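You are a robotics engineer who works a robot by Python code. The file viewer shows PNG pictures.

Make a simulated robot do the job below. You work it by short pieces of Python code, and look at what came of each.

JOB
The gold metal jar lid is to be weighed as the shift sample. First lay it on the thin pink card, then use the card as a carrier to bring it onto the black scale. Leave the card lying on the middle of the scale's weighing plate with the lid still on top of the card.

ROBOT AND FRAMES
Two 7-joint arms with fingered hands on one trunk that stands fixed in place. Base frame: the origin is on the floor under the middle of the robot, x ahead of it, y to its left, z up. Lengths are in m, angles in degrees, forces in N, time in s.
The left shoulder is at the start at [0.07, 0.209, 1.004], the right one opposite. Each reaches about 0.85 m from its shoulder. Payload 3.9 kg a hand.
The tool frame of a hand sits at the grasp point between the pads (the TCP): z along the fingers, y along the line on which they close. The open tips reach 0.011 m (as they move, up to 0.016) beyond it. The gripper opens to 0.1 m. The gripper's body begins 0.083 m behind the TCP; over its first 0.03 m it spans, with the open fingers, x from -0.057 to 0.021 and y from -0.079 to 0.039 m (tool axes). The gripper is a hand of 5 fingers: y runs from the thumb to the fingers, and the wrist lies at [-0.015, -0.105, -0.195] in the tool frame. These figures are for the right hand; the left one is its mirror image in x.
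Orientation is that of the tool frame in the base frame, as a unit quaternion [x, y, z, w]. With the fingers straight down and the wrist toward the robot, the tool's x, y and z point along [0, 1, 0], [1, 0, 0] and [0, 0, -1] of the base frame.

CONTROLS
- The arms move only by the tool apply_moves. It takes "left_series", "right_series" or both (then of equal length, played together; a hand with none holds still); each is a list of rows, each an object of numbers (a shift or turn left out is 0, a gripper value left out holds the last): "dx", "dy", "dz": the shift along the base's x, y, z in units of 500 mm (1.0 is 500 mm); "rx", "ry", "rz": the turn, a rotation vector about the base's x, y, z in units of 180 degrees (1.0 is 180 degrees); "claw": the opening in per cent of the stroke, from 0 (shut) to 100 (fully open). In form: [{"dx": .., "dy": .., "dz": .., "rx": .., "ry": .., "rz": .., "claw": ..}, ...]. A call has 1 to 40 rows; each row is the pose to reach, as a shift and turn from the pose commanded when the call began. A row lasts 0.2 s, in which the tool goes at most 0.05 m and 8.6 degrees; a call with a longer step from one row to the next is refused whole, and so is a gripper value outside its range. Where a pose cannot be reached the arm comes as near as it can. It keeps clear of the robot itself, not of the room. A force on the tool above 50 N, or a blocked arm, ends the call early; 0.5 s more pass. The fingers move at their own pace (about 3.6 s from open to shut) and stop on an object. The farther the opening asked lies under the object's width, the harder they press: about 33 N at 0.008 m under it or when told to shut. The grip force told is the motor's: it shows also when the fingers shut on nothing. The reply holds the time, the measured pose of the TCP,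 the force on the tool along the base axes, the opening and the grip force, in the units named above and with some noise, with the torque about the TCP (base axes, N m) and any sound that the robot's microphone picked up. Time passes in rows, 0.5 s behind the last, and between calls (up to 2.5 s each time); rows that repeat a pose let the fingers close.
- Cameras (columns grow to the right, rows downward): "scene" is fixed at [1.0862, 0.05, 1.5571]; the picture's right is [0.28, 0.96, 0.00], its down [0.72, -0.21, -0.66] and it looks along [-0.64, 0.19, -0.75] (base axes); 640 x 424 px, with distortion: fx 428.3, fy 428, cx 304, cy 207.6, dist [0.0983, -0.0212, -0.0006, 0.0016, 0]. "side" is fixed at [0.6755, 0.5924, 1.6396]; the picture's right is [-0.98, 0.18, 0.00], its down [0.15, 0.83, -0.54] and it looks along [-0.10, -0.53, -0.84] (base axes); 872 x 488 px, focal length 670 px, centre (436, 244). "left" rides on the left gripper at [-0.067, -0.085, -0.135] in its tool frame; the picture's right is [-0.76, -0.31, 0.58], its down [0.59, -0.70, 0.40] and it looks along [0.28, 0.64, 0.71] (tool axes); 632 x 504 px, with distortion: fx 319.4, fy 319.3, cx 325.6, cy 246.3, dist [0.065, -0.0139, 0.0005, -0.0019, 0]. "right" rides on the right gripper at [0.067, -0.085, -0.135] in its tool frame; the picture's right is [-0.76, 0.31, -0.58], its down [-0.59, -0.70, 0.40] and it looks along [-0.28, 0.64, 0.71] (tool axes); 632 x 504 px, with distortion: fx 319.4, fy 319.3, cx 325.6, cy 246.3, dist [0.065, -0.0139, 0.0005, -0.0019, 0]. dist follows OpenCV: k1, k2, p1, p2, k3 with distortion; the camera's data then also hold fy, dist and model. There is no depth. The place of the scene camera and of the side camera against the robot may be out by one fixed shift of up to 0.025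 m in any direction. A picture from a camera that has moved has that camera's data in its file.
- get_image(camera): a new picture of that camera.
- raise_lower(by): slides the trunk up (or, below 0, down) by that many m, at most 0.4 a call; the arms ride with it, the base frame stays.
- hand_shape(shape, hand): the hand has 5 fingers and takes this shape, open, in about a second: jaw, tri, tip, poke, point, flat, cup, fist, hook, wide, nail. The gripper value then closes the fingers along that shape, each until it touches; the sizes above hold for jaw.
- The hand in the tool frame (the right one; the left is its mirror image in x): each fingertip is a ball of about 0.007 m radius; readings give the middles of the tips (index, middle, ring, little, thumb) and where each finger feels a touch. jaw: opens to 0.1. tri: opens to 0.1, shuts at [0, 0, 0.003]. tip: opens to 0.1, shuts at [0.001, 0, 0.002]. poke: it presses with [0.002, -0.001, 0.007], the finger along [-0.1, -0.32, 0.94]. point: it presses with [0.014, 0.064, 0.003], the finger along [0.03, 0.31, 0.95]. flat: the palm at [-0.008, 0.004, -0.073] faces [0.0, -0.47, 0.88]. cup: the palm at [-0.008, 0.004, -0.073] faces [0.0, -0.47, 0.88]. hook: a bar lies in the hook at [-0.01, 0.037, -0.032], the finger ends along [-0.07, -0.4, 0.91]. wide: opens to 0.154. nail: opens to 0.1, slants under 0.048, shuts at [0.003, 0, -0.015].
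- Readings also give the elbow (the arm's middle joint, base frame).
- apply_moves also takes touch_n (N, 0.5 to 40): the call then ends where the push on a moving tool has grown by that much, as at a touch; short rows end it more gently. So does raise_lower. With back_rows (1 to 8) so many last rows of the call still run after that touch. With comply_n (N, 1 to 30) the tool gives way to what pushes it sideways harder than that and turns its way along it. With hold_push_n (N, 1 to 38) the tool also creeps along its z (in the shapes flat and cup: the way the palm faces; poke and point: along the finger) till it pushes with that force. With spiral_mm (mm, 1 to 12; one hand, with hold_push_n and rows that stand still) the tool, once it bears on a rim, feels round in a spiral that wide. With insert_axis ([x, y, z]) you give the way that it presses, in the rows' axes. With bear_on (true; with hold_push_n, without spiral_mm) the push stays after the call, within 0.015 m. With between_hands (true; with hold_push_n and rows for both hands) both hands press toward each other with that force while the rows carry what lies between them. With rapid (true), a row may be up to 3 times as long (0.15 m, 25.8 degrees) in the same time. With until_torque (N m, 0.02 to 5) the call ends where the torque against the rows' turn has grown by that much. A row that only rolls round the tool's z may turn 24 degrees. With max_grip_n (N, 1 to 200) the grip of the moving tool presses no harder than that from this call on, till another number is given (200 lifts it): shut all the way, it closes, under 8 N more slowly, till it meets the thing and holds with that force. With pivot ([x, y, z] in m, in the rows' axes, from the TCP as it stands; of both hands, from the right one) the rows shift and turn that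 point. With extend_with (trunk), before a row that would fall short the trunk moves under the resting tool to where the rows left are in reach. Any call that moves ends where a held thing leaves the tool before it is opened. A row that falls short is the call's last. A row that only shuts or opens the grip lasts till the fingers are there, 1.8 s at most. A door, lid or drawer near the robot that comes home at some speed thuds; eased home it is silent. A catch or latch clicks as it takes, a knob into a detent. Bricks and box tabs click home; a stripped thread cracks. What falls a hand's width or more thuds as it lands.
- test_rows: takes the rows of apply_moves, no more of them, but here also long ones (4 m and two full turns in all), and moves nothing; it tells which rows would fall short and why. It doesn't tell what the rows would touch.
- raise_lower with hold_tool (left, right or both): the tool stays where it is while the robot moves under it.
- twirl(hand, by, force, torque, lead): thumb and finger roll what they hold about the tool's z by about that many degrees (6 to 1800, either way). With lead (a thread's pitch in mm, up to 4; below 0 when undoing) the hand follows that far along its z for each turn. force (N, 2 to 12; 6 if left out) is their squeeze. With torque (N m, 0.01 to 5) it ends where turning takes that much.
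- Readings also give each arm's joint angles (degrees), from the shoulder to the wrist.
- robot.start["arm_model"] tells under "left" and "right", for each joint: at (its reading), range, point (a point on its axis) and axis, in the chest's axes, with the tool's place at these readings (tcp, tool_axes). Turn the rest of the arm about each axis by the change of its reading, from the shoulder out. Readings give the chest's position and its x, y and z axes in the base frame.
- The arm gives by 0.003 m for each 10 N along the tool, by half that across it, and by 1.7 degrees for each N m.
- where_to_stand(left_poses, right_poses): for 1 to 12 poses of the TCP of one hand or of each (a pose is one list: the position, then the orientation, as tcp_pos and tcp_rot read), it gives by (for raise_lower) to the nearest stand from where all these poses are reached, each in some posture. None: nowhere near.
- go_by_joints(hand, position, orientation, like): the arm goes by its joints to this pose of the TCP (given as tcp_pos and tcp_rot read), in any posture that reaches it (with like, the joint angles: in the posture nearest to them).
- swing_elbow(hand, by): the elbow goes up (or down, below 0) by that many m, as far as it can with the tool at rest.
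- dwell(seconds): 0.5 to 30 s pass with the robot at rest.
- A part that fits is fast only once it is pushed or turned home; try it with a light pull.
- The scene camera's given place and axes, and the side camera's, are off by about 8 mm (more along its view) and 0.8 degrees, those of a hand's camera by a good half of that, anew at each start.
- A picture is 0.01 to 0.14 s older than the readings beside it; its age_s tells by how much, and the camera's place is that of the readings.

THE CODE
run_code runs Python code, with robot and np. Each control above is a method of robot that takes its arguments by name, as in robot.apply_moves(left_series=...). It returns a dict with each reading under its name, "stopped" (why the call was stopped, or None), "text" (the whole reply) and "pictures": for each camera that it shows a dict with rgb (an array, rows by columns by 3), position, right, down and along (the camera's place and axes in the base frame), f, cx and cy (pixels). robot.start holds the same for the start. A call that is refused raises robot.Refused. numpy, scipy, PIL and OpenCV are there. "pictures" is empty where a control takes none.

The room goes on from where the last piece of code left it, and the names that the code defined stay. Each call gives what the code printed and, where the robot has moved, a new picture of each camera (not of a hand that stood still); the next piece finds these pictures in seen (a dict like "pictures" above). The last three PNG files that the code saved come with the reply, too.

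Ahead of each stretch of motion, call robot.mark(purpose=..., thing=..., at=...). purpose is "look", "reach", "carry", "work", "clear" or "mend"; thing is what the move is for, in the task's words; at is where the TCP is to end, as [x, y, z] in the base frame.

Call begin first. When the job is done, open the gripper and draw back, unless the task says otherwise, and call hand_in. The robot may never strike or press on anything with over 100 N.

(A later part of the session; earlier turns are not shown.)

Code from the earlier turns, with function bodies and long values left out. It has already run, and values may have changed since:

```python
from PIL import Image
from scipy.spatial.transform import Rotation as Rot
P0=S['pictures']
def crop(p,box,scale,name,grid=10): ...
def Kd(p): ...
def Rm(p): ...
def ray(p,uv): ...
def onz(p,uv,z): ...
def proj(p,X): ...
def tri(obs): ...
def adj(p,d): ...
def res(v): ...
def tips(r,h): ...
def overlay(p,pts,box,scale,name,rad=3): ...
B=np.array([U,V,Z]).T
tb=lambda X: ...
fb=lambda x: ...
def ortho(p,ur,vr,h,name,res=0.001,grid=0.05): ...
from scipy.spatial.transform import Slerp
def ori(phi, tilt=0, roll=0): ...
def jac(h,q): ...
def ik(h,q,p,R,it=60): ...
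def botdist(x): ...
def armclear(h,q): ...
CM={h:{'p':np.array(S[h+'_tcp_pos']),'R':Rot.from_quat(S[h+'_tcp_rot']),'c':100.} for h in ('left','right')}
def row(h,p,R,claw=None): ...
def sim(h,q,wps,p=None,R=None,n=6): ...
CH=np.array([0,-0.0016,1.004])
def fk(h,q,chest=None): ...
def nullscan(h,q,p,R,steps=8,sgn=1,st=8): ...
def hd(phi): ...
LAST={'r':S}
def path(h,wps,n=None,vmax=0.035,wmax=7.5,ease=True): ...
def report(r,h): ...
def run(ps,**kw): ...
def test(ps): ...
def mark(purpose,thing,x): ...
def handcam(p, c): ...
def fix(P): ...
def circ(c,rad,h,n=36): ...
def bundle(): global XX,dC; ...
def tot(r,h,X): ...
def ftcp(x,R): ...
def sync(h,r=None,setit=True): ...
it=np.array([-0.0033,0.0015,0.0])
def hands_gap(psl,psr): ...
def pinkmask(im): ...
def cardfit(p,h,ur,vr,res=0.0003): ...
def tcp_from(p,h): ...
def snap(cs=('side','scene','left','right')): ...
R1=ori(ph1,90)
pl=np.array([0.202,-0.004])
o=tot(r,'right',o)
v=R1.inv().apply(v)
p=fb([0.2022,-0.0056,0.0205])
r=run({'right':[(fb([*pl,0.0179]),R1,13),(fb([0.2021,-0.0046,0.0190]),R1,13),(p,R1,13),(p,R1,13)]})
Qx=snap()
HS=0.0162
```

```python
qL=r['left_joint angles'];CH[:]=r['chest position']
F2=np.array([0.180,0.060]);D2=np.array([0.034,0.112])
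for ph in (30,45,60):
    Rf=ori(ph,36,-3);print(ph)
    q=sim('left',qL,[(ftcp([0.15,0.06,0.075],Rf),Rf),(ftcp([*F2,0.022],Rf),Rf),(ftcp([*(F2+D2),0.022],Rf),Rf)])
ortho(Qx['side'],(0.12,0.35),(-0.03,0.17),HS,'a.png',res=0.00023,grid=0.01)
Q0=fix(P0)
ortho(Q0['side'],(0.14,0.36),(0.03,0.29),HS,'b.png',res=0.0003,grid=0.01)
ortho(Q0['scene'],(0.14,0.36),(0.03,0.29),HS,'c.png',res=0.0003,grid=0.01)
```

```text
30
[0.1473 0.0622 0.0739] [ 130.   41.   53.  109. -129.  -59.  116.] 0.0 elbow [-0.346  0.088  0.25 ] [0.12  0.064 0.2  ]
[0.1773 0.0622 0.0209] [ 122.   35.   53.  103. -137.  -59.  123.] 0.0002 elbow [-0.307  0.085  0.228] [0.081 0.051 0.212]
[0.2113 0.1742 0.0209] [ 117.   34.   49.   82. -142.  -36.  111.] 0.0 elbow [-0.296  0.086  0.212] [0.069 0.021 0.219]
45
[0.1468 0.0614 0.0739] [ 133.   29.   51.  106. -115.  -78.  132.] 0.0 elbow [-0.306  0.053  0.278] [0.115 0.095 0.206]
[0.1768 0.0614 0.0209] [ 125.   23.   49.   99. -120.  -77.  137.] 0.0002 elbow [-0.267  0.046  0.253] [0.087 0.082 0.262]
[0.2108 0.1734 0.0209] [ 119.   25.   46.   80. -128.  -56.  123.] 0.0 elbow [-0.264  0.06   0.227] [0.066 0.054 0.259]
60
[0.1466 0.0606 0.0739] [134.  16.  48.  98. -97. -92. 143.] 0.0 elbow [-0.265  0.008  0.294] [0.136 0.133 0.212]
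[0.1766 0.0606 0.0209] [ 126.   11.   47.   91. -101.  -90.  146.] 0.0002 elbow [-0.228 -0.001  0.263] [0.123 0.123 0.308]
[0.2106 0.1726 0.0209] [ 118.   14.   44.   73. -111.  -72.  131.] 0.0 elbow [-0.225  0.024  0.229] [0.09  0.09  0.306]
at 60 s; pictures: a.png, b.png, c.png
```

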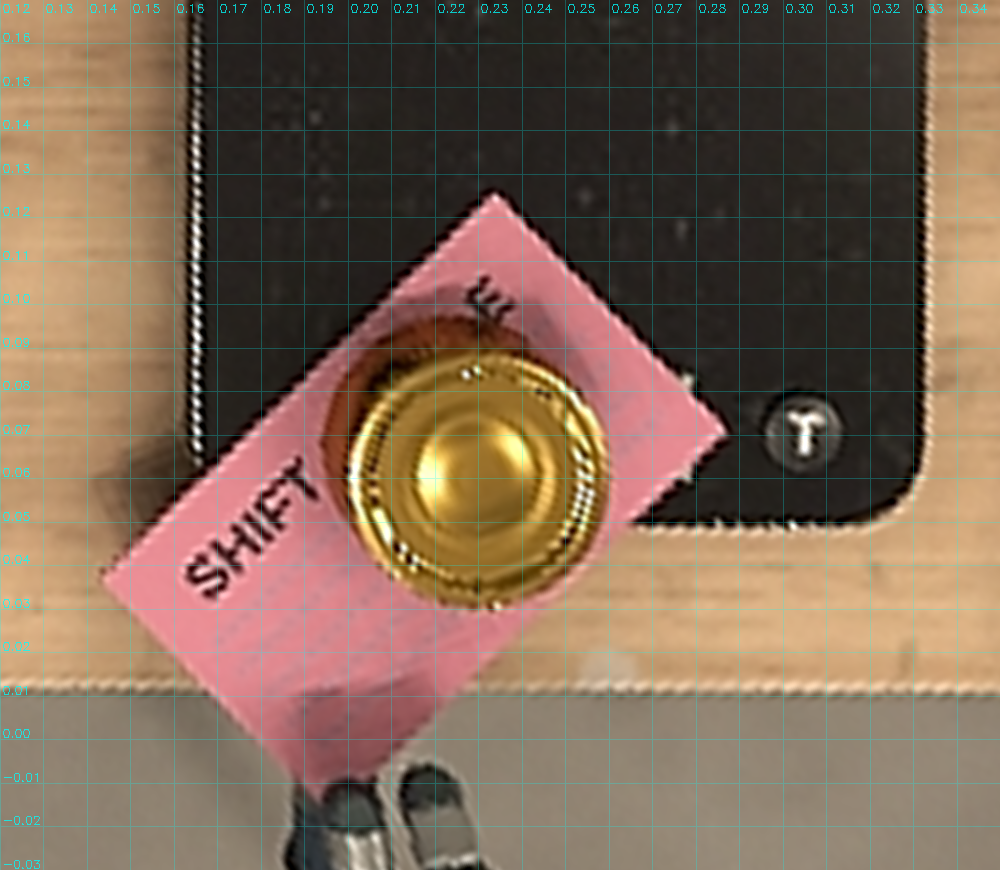

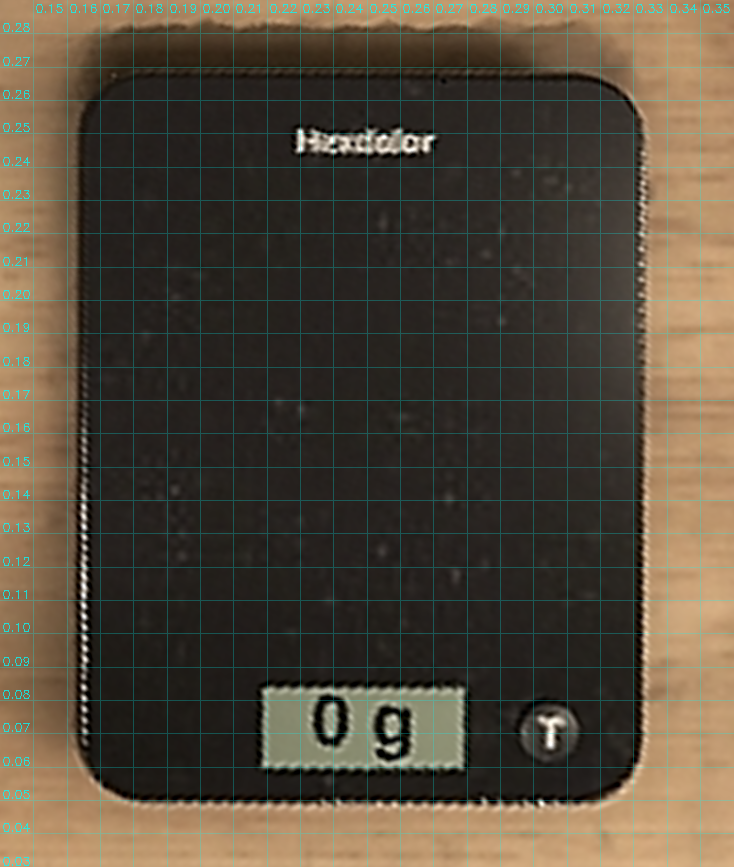

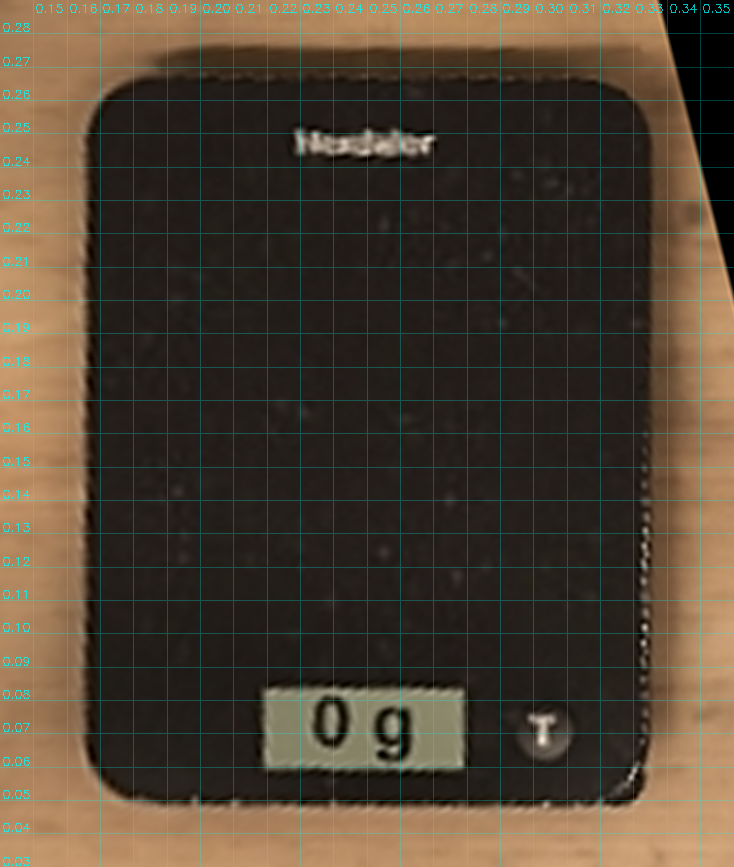

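```python
Rf=ori(66,36,-2)
wl=[(ftcp([0.135,0.06,0.085],ori(63,33,-1)),ori(63,33,-1)),(ftcp([*F2,0.036],Rf),Rf)]
pl_=[(CM['left']['p'],CM['left']['R'],None)]*4+path('left',wl,n=12)
first=[(fb([0.2024,-0.0085,0.0200]),R1,None),(fb([0.2028,-0.014,0.0182]),R1,None),(fb([0.2036,-0.023,0.0165]),R1,None),(fb([0.205,-0.036,0.015]),R1,100)]
sv=dict(CM['right']);CM['right'].update(p=first[-1][0],c=100)
end=(fb([0.22,-0.18,-0.045]),ori(82,85))
sl=Slerp([0,1],Rot.concatenate([R1,end[1]]))
rest=[(first[-1][0]+(end[0]-first[-1][0])*s,sl(s),100) for s in (0.12,0.27,0.43,0.59,0.73,0.85,0.93,0.98,1,1,1,1)]
CM['right'].update(sv)
ps={'left':pl_,'right':first+rest}
gap=hands_gap(ps['left'],ps['right']);print(gap)
sim('right',r['right_joint angles'],[first[-1][:2],end]);sim('left',qL,wl+[(ftcp([*(F2+D2),0.022],Rf),Rf)])
t=robot.test_rows(**{h+'_series':[row(h,*w) for w in ps[h]] for h in ps})['text'].split('\n')[0];print(t)
if min(gap)>0.09 and t.startswith('every'):
    mark('clear','thin pink card',tb(end[0]))
    r=run(ps)
    Qx=snap()
    for c in ('side','scene'): cardfit(Qx[c],HS,(0.12,0.35),(-0.04,0.17))
    ortho(Qx['left'],(0.12,0.35),(-0.03,0.17),HS,'a.png',res=0.00023,grid=0.01)
    overlay(Qx['side'],[fb([*F2,0.036]),fb([*F2,HS])],(280,160,420,270),7,'b.png')
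    overlay(Qx['scene'],[fb([*F2,0.036]),fb([*F2,HS])],(200,230,310,350),8,'c.png')
```

```text
[0.218, 0.221, 0.225, 0.231, 0.238, 0.242, 0.243, 0.234, 0.22, 0.206, 0.191, 0.175, 0.155, 0.135, 0.122, 0.118]
[ 0.205 -0.036  0.015] [  91.   22.   45.   57. -125.  100.    3.] 0.0 elbow [ 0.077 -0.446  0.096] [0.587 0.544 0.515]
[ 0.22  -0.18  -0.045] [  95.   49.   39.   87. -126.   96.  -17.] 0.0 elbow [ 0.078 -0.581  0.109] [0.608 0.573 0.542]
[0.1315 0.0604 0.0841] [136.  16.  49.  98. -90. -95. 140.] 0.0 elbow [-0.271  0.003  0.304] [0.148 0.143 0.212]
[0.1765 0.0602 0.035 ] [126.   6.  46.  85. -92. -95. 147.] 0.0 elbow [-0.216 -0.021  0.267] [0.141 0.141 0.309]
[0.2105 0.1722 0.021 ] [ 117.   10.   43.   67. -104.  -78.  132.] 0.0 elbow [-0.208  0.007  0.224] [0.107 0.107 0.329]
every row is in reach
stopped None | tcp [0.1748 0.0609 0.0356] F [0.1, -0.5, -0.2] w 0.0 gf 0.1
q [126.7, 6.0, 45.6, 85.6, -92.3, -94.5, 146.7] elbow [-0.2167 -0.0221  0.2685] chest [0.0003, -0.0003, 0.9961]
clear [0.144 0.144 0.345]
tips tool [[-0.0027, 0.001, -0.0005], [0.0094, -0.0115, -0.0322], [0.023, -0.0175, -0.0404], [0.0335, -0.0157, -0.0484], [-0.007, -0.004, -0.039]]
[[0.1774 0.0603 0.0367]
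 [0.154  0.0393 0.0546]
 [0.1376 0.0361 0.0573]
 [0.1264 0.0376 0.0644]
 [0.1695 0.0346 0.0651]]
left joints allow a turn about the tool's z of : [80.0, -40.0]
right joints allow a turn about the tool's z of : [270.0, -230.0]
stopped None | tcp [ 0.2209 -0.1778 -0.0451] F [1.1, -0.1, 0.2] w 0.0985 gf 0.1
q [94.7, 48.5, 39.3, 86.0, -126.6, 96.5, -16.4] elbow [ 0.0774 -0.5791  0.1084] chest [0.0003, -0.0003, 0.9961]
clear [0.612 0.638 0.608]
tips tool [[0.0081, 0.0551, -0.0003], [-0.0086, 0.0564, 0.0037], [-0.0246, -0.0178, -0.0414], [-0.0333, -0.0166, -0.0487], [0.0004, -0.0576, 0.0026]]
[[ 0.2133 -0.1723  0.0098]
 [ 0.2304 -0.1705  0.0108]
 [ 0.2395 -0.2235 -0.0592]
 [ 0.2472 -0.2318 -0.0574]
 [ 0.2203 -0.1801 -0.1027]]
left joints allow a turn about the tool's z of : [80.0, -40.0]
right joints allow a turn about the tool's z of : [270.0, -230.0]
centre [217.6  56.1] size [122.9  79. ] ang 44.5 [[146.10000610351562, 41.099998474121094], [201.5, -15.199999809265137], [289.1000061035156, 71.0], [233.6999969482422, 127.30000305175781]]
centre [214.8  53.9] size [129.7  78.5] ang 44.4 [[141.0, 36.599998474121094], [195.89999389648438, -19.5], [288.6000061035156, 71.19999694824219], [233.6999969482422, 127.30000305175781]]
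at 63 s; pictures: scene, right, left, side, a.png, b.png, c.png
```

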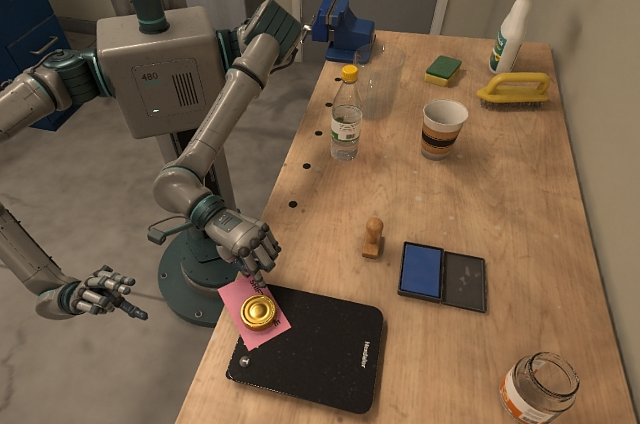

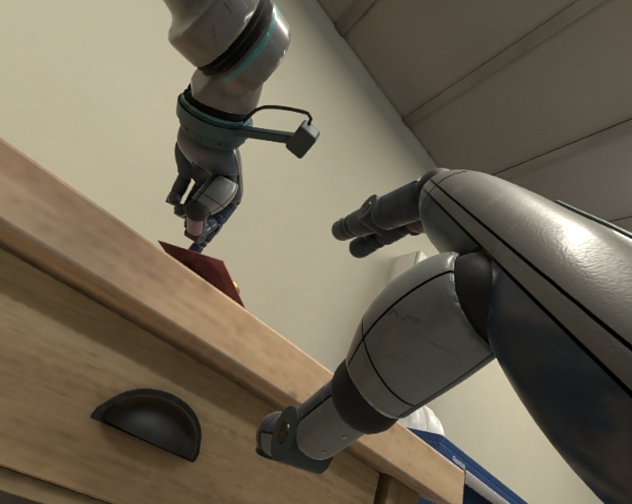

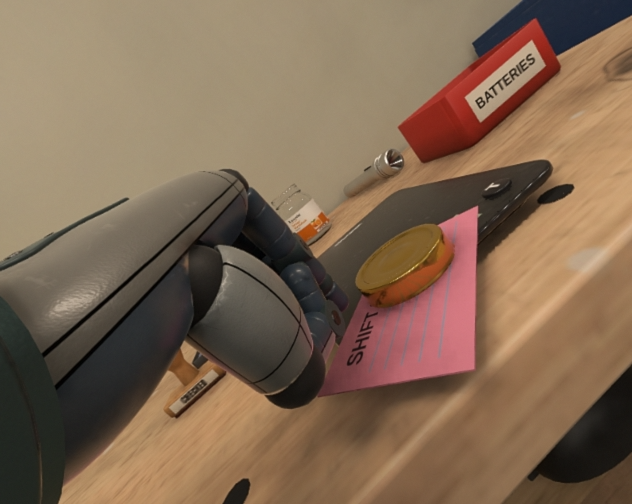

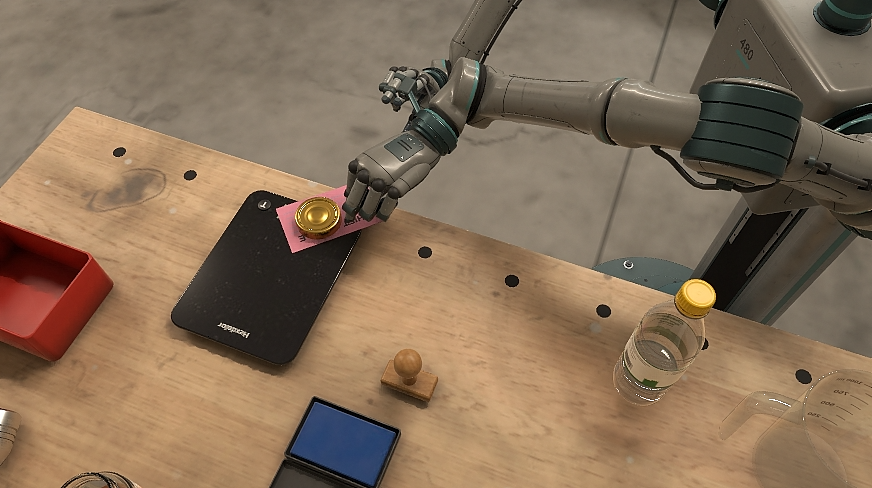

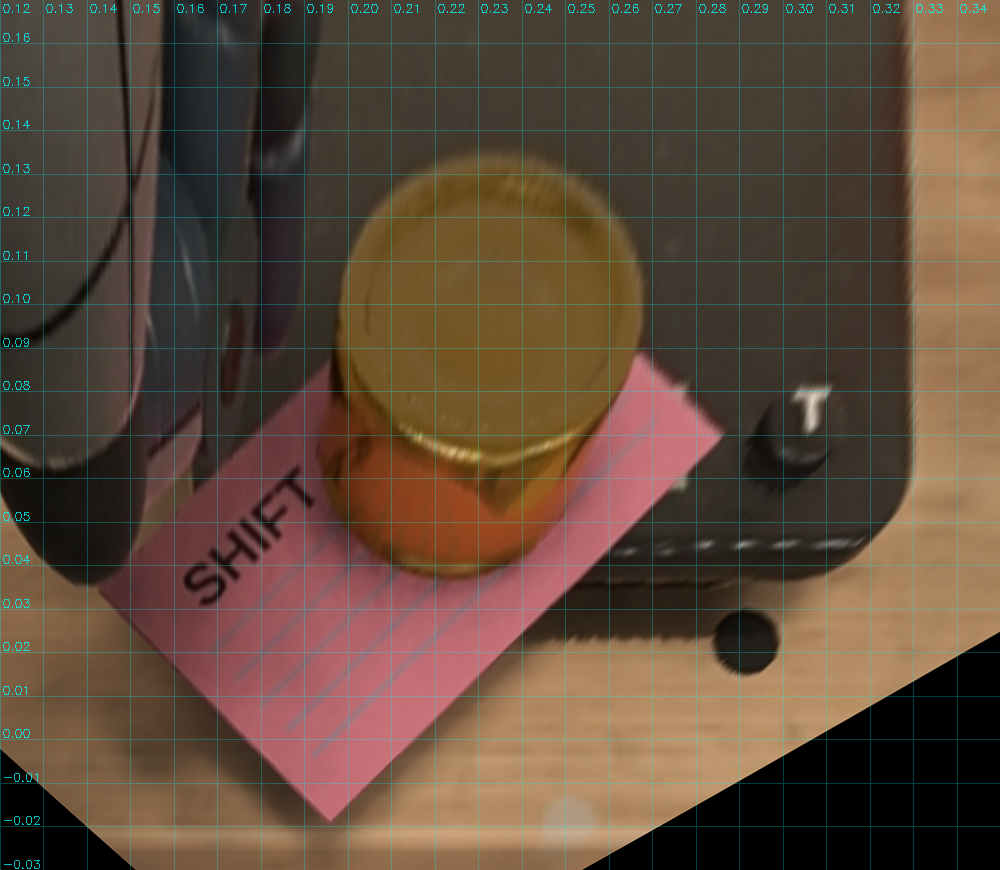

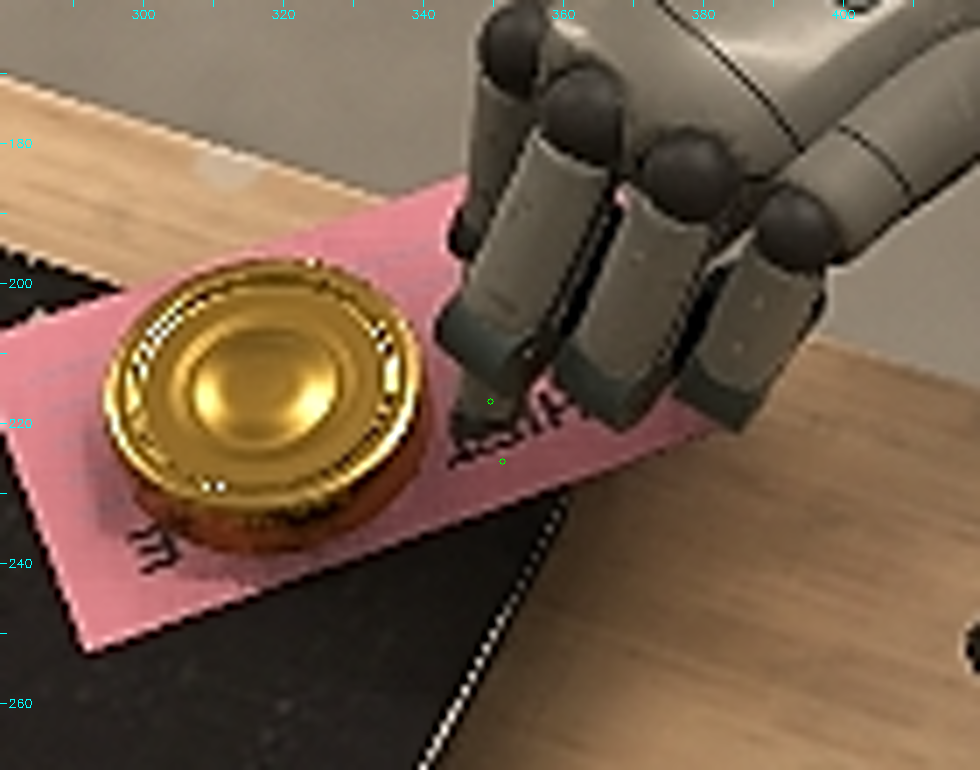

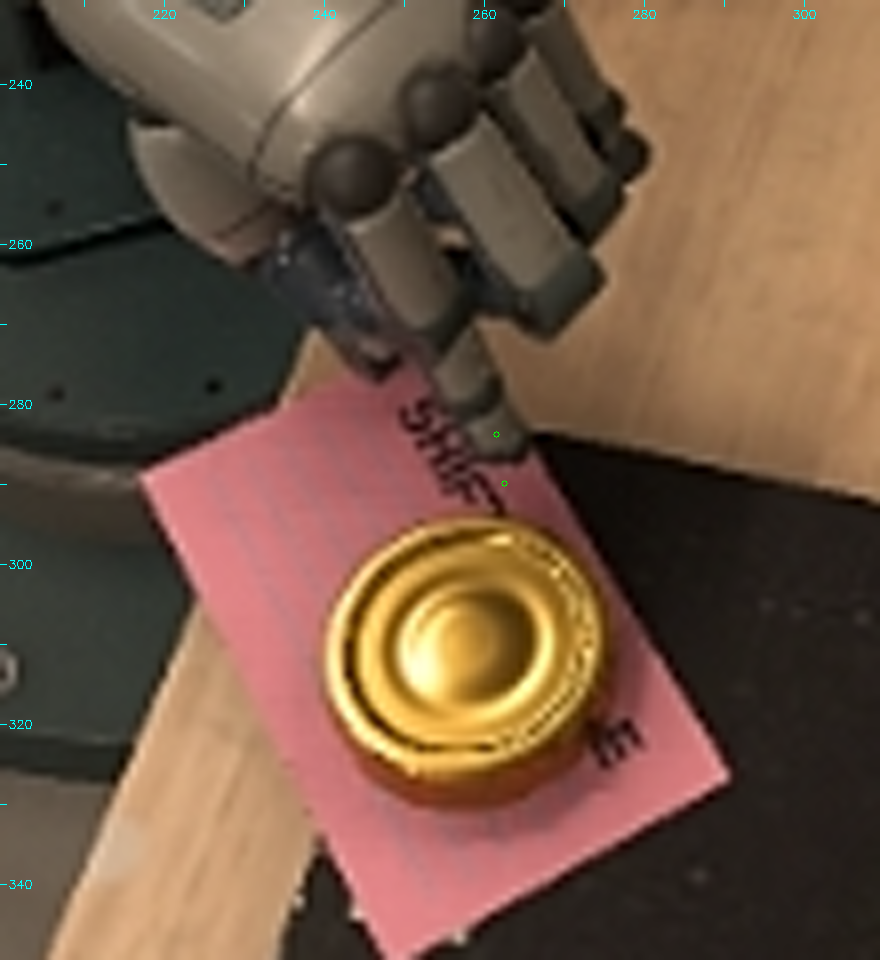

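```python
mark('reach','thin pink card',tb(ftcp([*F2,0.0225],Rf)))
ps=[(ftcp([*F2,h],Rf),Rf,None) for h in (0.031,0.027,0.025,0.024,0.0233,0.0226,0.0219,0.0212,0.0205,0.0198,0.019)]
r=run({'left':ps},touch_n=2.0)
CM['left']['R']=Rf;sync('left')
print(tb(CM['left']['p']+Rf.apply(it)))
Qx=snap()
cardfit(Qx['scene'],HS,(0.12,0.35),(-0.04,0.17))
crop(Qx['left'],(260,180,500,420),4,'a.png')
```

```text
stopped stopped in row 10 (left hand): the force on the tool changed by as much as was asked; the commanded pose now lies on the row's line, as far along as the tool got | tcp [0.177  0.0598 0.0203] F [0.4, -1.4, 2.3] w 0.0 gf 0.2
q [125.2, 5.6, 45.3, 85.6, -93.2, -94.8, 148.2] elbow [-0.2158 -0.0209  0.2608] chest [0.0002, -0.0004, 0.9955]
clear [0.142 0.142 0.346]
tips tool [[-0.0034, 0.0019, 0.0006], [0.0094, -0.0115, -0.0322], [0.023, -0.0175, -0.0404], [0.0335, -0.0157, -0.0484], [-0.007, -0.004, -0.039]]
[[0.1809 0.0601 0.021 ]
 [0.1562 0.0382 0.0393]
 [0.1398 0.035  0.042 ]
 [0.1286 0.0365 0.0491]
 [0.1717 0.0335 0.0498]]
left_touch : [[-0.0021, -0.0008, 0.0054], None, None, None, None]
left joints allow a turn about the tool's z of : [80.0, -30.0]
stopped in row 10 (left hand) : the force on the tool changed by as much as was asked; the commanded pose now lies on the row's line, as far along as the tool got
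every row is in reach cmd [0.1763 0.0601 0.021 ] spread [0.0004 0.0002 0.0005] mine [0.177  0.0598 0.0203] meas [0.177  0.0598 0.0203]
[0.1798 0.0599 0.022 ]
centre [214.9  54.2] size [130.   78.5] ang 44.2 [[141.0, 37.0], [195.6999969482422, -19.299999237060547], [288.8999938964844, 71.4000015258789], [234.10000610351562, 127.5999984741211]]
at 66 s; pictures: scene, left, side, a.png
```

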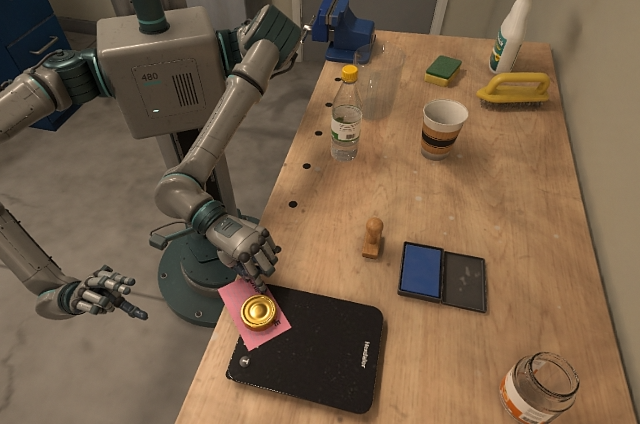

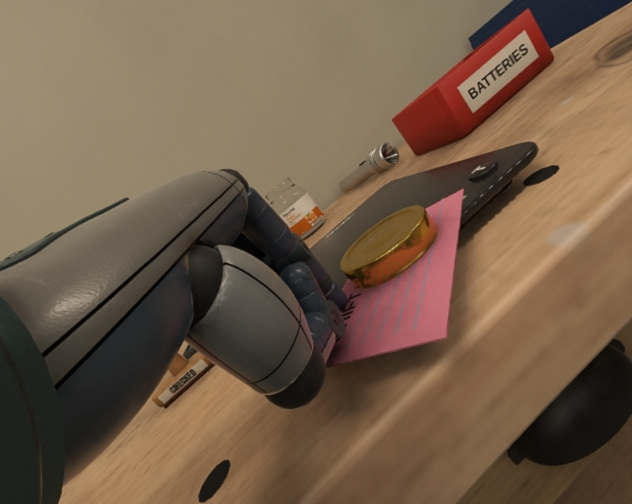

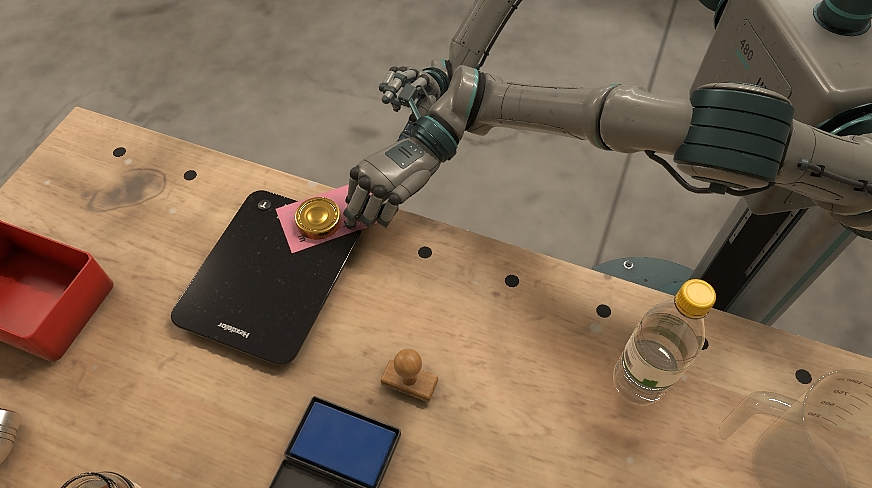

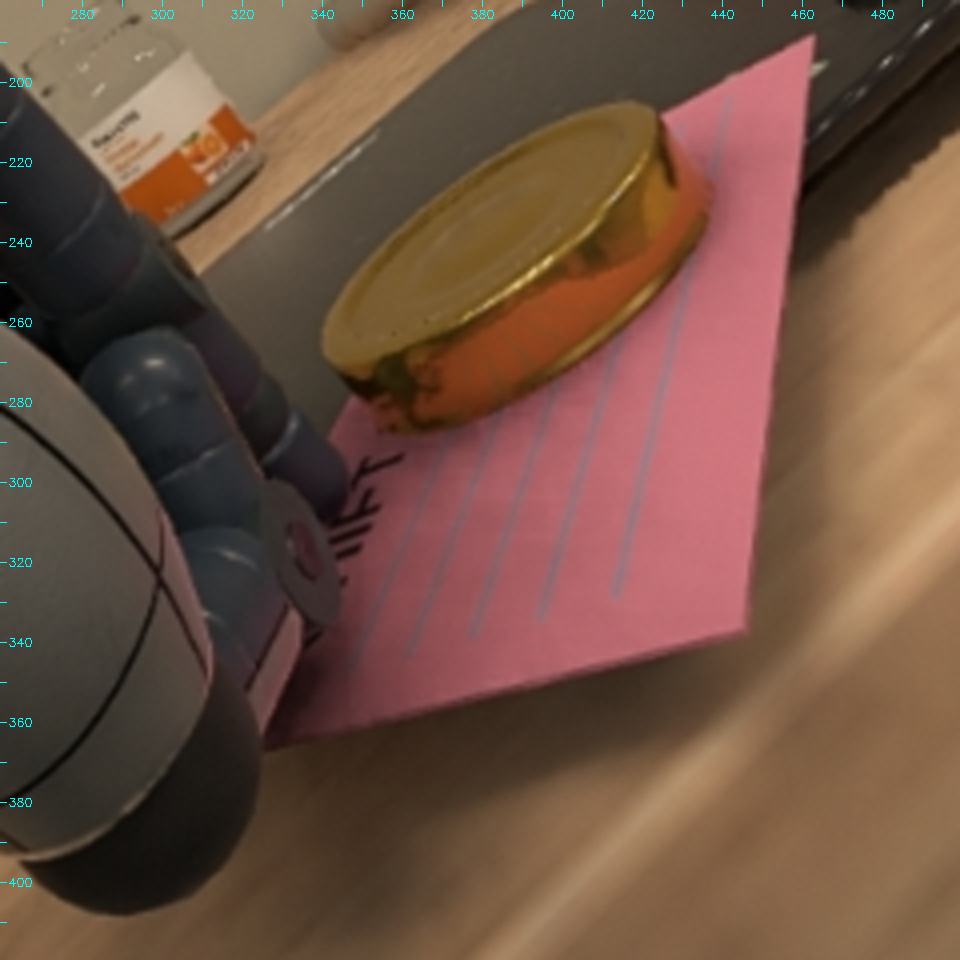

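```python
p0=CM['left']['p'].copy()
mark('work','thin pink card with the gold metal jar lid',tb(p0)+[*D2,0])
ps=path('left',[(p0+B@np.array([0.002,0.016,-0.0002]),Rf),(p0+B@np.array([0.008,0.036,-0.0002]),Rf)],vmax=0.006)
test({'left':ps})
r=run({'left':ps})
Qx=snap()
cardfit(Qx['scene'],HS,(0.12,0.35),(-0.04,0.28))
ortho(Qx['scene'],(0.12,0.35),(-0.01,0.19),HS,'b.png',res=0.00023,grid=0.01)
crop(Qx['left'],(260,180,500,420),4,'a.png')
```

```text
every row is in reach
stopped None | tcp [0.183  0.095  0.0207] F [0.0, -0.8, 2.1] w 0.0 gf 0.2
q [123.8, 7.7, 43.4, 82.1, -97.1, -89.4, 143.9] elbow [-0.213  -0.0078  0.2552] chest [0.0002, -0.0004, 0.9955]
clear [0.128 0.128 0.335]
tips tool [[-0.0034, 0.0019, 0.0006], [0.0094, -0.0115, -0.0322], [0.023, -0.0175, -0.0404], [0.0335, -0.0157, -0.0484], [-0.007, -0.004, -0.039]]
[[0.1869 0.0953 0.0215]
 [0.1622 0.0735 0.0397]
 [0.1457 0.0703 0.0423]
 [0.1346 0.0718 0.0495]
 [0.1776 0.0687 0.0502]]
left_touch : [[-0.0023, -0.0009, 0.0051], None, None, None, None]
left joints allow a turn about the tool's z of : [70.0, -50.0]
centre [221.8  88.1] size [128.  79.] ang 41.1 [[147.60000610351562, 75.69999694824219], [199.5, 16.200000762939453], [296.0, 100.4000015258789], [244.10000610351562, 159.89999389648438]]
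at 68 s; pictures: scene, left, side, b.png, a.png
```

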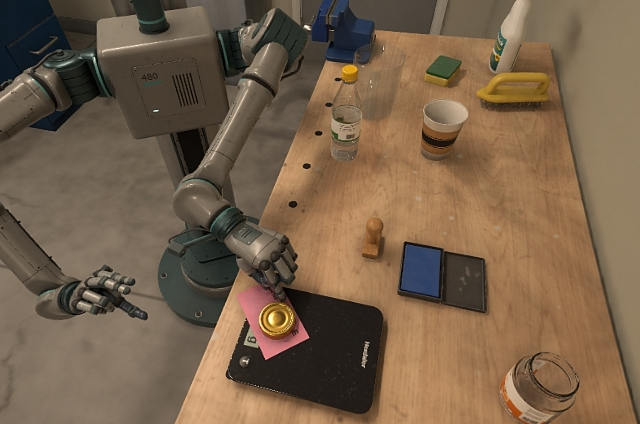

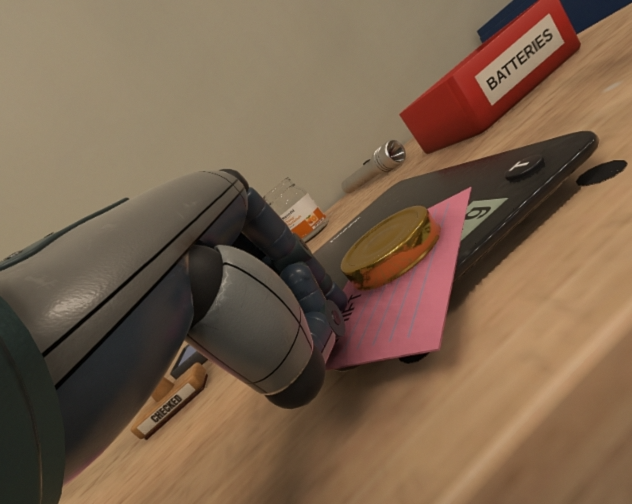

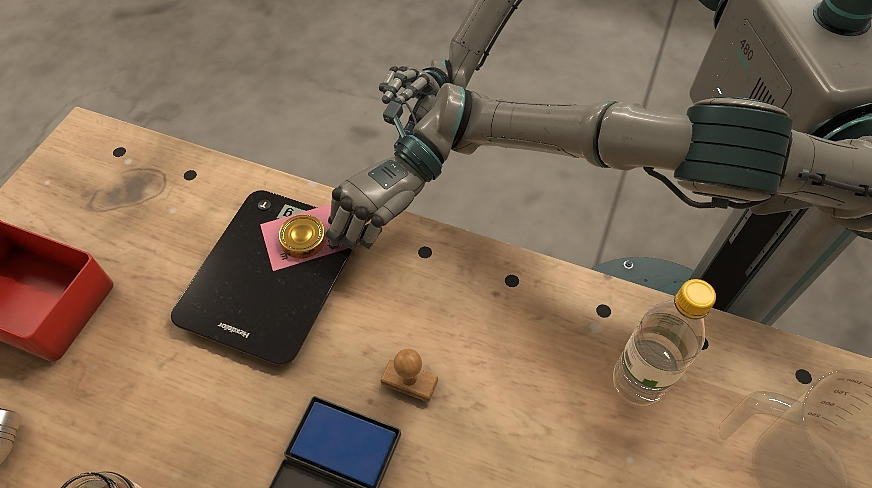

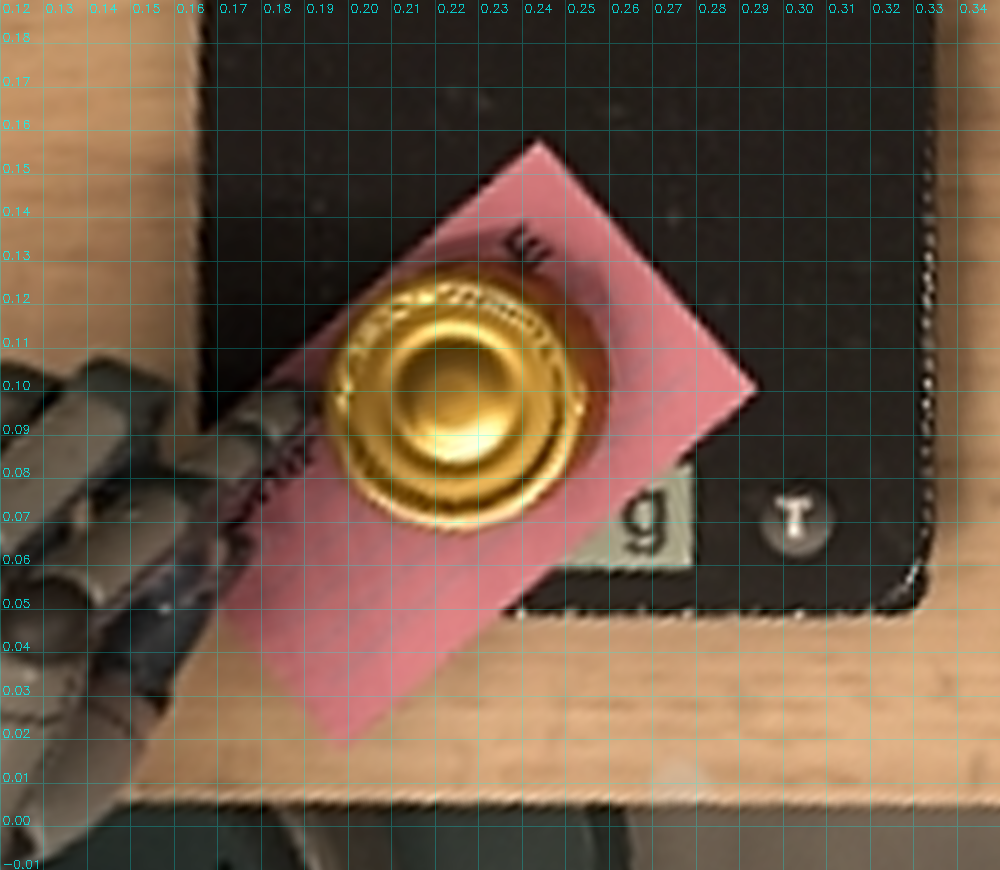

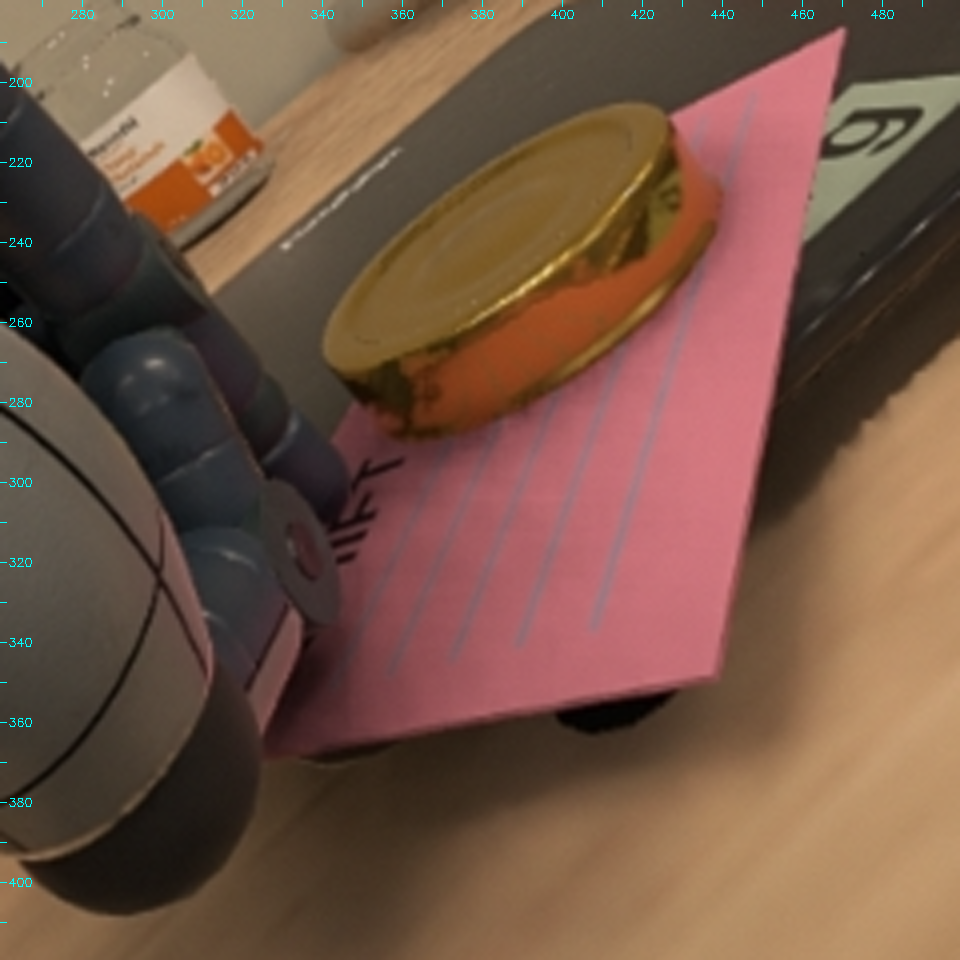

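```python
p0=CM['left']['p'].copy();p1=p0+B@np.array([0.029,0.080,0])
q=sim('left',r['left_joint angles'],[(p1,Rf)])
ps=path('left',[(p1,Rf)],vmax=0.007)
t=robot.test_rows(left_series=[row('left',*w) for w in ps])['text'].split('\n')[0];print(t)
if t.startswith('every') and min(armclear('left',q))>0.095:
    mark('work','thin pink card with the gold metal jar lid',tb(p1))
    r=run({'left':ps})
    Qx=snap()
    cardfit(Qx['scene'],HS,(0.12,0.35),(-0.04,0.28))
    ortho(Qx['scene'],(0.14,0.36),(0.03,0.29),HS,'b.png',res=0.0003,grid=0.01)
    crop(Qx['left'],(260,180,500,420),4,'a.png')
```

```text
[0.2133 0.1761 0.0208] [ 117.    9.   42.   66. -104.  -77.  131.] 0.0 elbow [-0.205  0.004  0.223] [0.109 0.109 0.33 ]
every row is in reach
stopped None | tcp [0.2138 0.175  0.0203] F [0.0, 0.5, 1.3] w 0.0 gf 0.1
q [116.9, 8.7, 41.7, 65.4, -103.5, -76.4, 130.6] elbow [-0.2024  0.0036  0.2267] chest [0.0005, 0.0001, 0.9964]
clear [0.11 0.11 0.33]
tips tool [[-0.0034, 0.0019, 0.0006], [0.0094, -0.0115, -0.0322], [0.023, -0.0175, -0.0404], [0.0335, -0.0157, -0.0484], [-0.007, -0.004, -0.039]]
[[0.2176 0.1754 0.021 ]
 [0.193  0.1534 0.0392]
 [0.1766 0.1502 0.0419]
 [0.1654 0.1516 0.0491]
 [0.2085 0.1487 0.0497]]
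left_touch : [[-0.002, -0.0026, 0.0042], None, None, None, None]
left joints allow a turn about the tool's z of : [60.0, -40.0]
centre [250.8 163.5] size [129.5  78.8] ang 37.2 [[175.39999389648438, 155.6999969482422], [223.10000610351562, 92.9000015258789], [326.20001220703125, 171.3000030517578], [278.5, 234.10000610351562]]
at 72 s; pictures: scene, left, side, b.png, a.png
```

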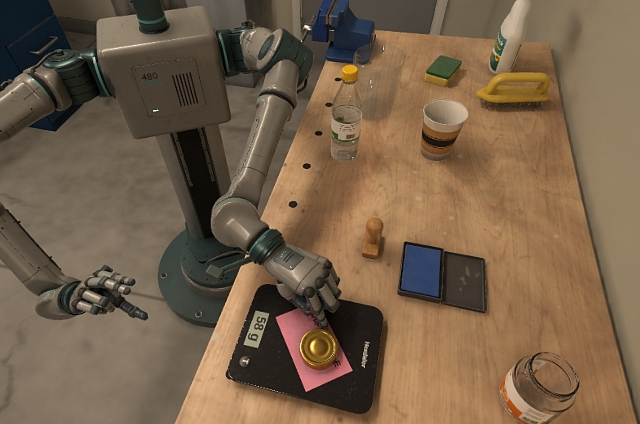

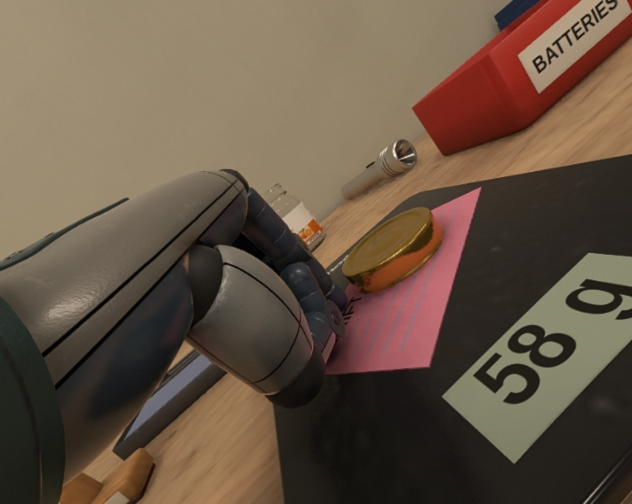

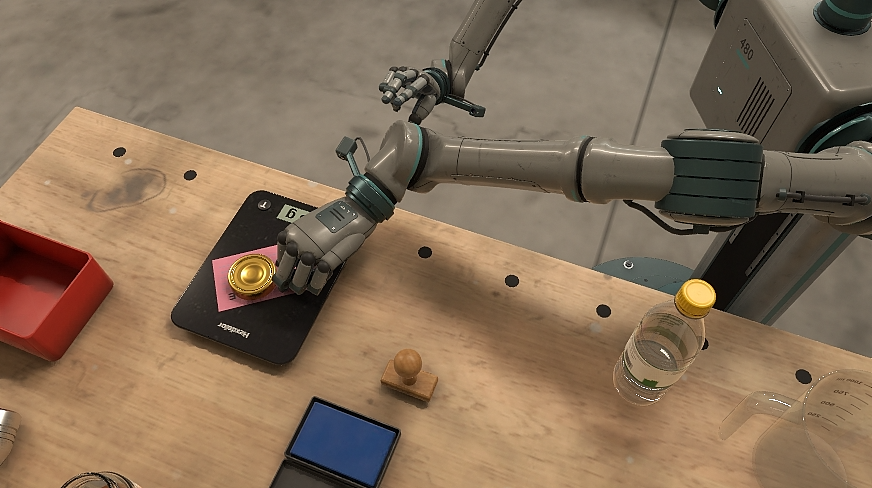

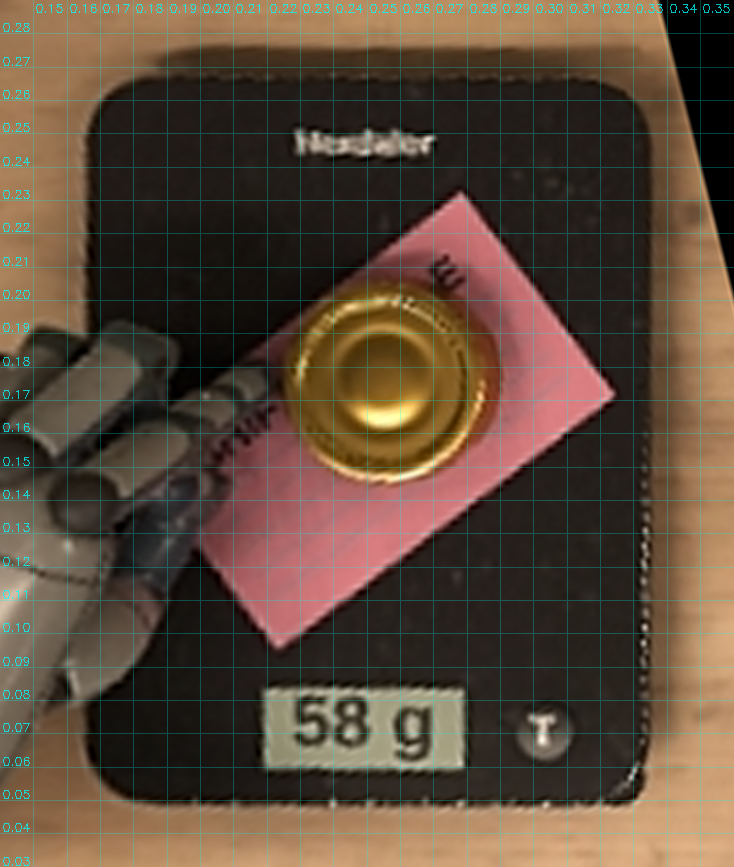

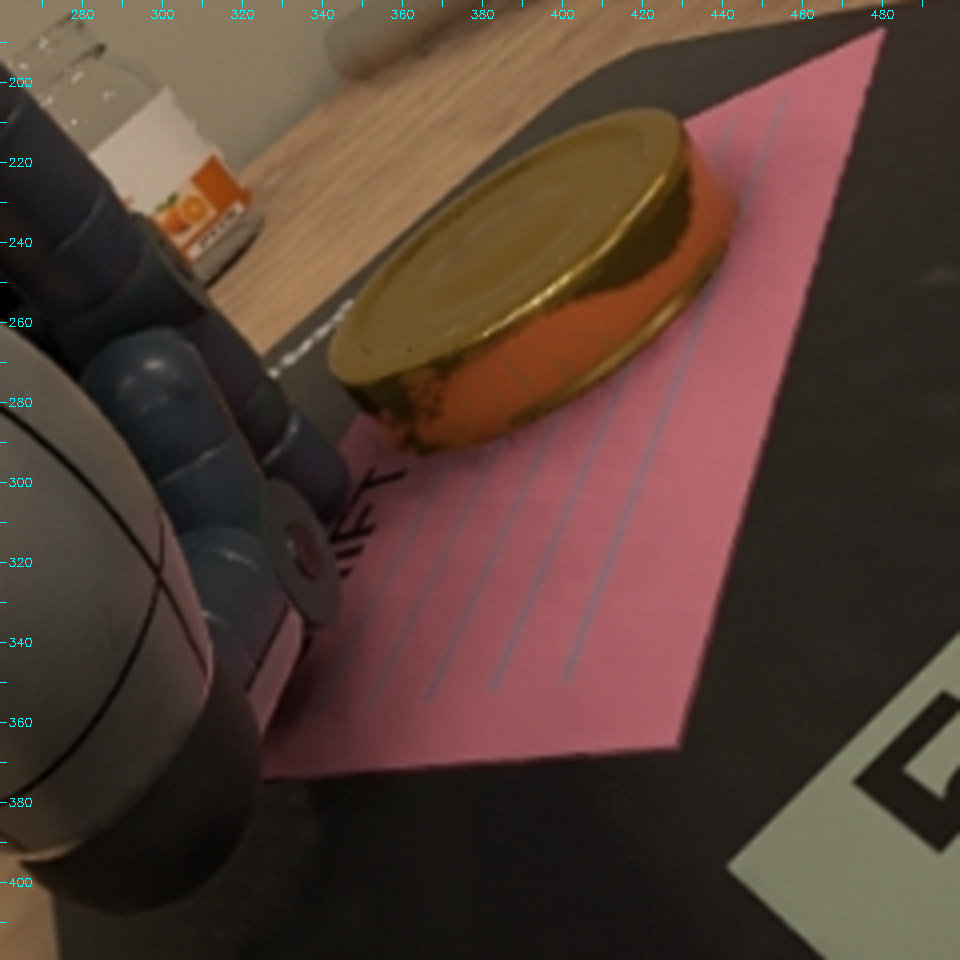

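```python
p0=CM['left']['p'].copy()
wl=[(p0+B@np.array([-0.001,-0.001,0.022]),Rf),(fb([0.11,0.035,0.16]),ori(64,24,0))]
q=sim('left',r['left_joint angles'],wl)
ps=path('left',wl,vmax=0.025)
t=robot.test_rows(left_series=[row('left',*w) for w in ps])['text'].split('\n')[0];print(t)
if t.startswith('every'):
    mark('clear','thin pink card with the gold metal jar lid',tb(wl[-1][0]))
    r=run({'left':ps})
    r=robot.hand_shape(shape='jaw',hand='left');LAST['r']=r;print(r['left_grip_width'],r['right_grip_width'])
    Qx=snap()
    for c in ('side','scene'): cardfit(Qx[c],HS,(0.12,0.35),(-0.04,0.28))
    ortho(Qx['scene'],(0.14,0.36),(0.03,0.29),HS,'b.png',res=0.0003,grid=0.01)
    for c,n in (('scene','a.png'),('side','c.png')):
        Image.fromarray(np.clip(np.abs(Qx[c]['rgb'].astype(int)-P0[c]['rgb'])*3,0,255).astype(np.uint8)).save(n)
```

```text
[0.2123 0.1751 0.0428] [ 119.    9.   43.   66. -102.  -77.  129.] 0.0 elbow [-0.21   0.003  0.234] [0.11  0.11  0.329]
[0.11  0.035 0.16 ] [144.  17.  54.  92. -71. -97. 127.] 0.0 elbow [-0.299 -0.01   0.333] [0.115 0.115 0.309]
every row is in reach
stopped None | tcp [0.1124 0.0344 0.1602] F [0.0, 0.3, 0.4] w 0.0 gf 0.1
q [144.4, 16.9, 53.8, 91.9, -70.9, -96.9, 126.5] elbow [-0.2982 -0.0108  0.3307] chest [-0.0004, 0.0002, 0.9959]
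clear [0.186 0.181 0.316]
tips tool [[-0.0034, 0.0019, 0.0006], [0.0094, -0.0115, -0.0322], [0.023, -0.0175, -0.0404], [0.0335, -0.0157, -0.0484], [-0.007, -0.004, -0.039]]
[[0.1163 0.0347 0.1604]
 [0.0934 0.0174 0.1849]
 [0.0773 0.0155 0.1899]
 [0.0672 0.0187 0.1979]
 [0.1099 0.0139 0.1942]]
left joints allow a turn about the tool's z of : [160.0, -60.0]
0.0974 0.0985
centre [251.1 163.8] size [129.4  78.9] ang 37.1 [[175.6999969482422, 156.3000030517578], [223.1999969482422, 93.30000305175781], [326.5, 171.39999389648438], [278.8999938964844, 234.3000030517578]]
centre [250.7 163.5] size [129.7  78.8] ang 37.2 [[175.1999969482422, 155.6999969482422], [222.8000030517578, 92.9000015258789], [326.20001220703125, 171.3000030517578], [278.6000061035156, 234.10000610351562]]
at 75 s; pictures: scene, left, side, b.png, a.png, c.png
```

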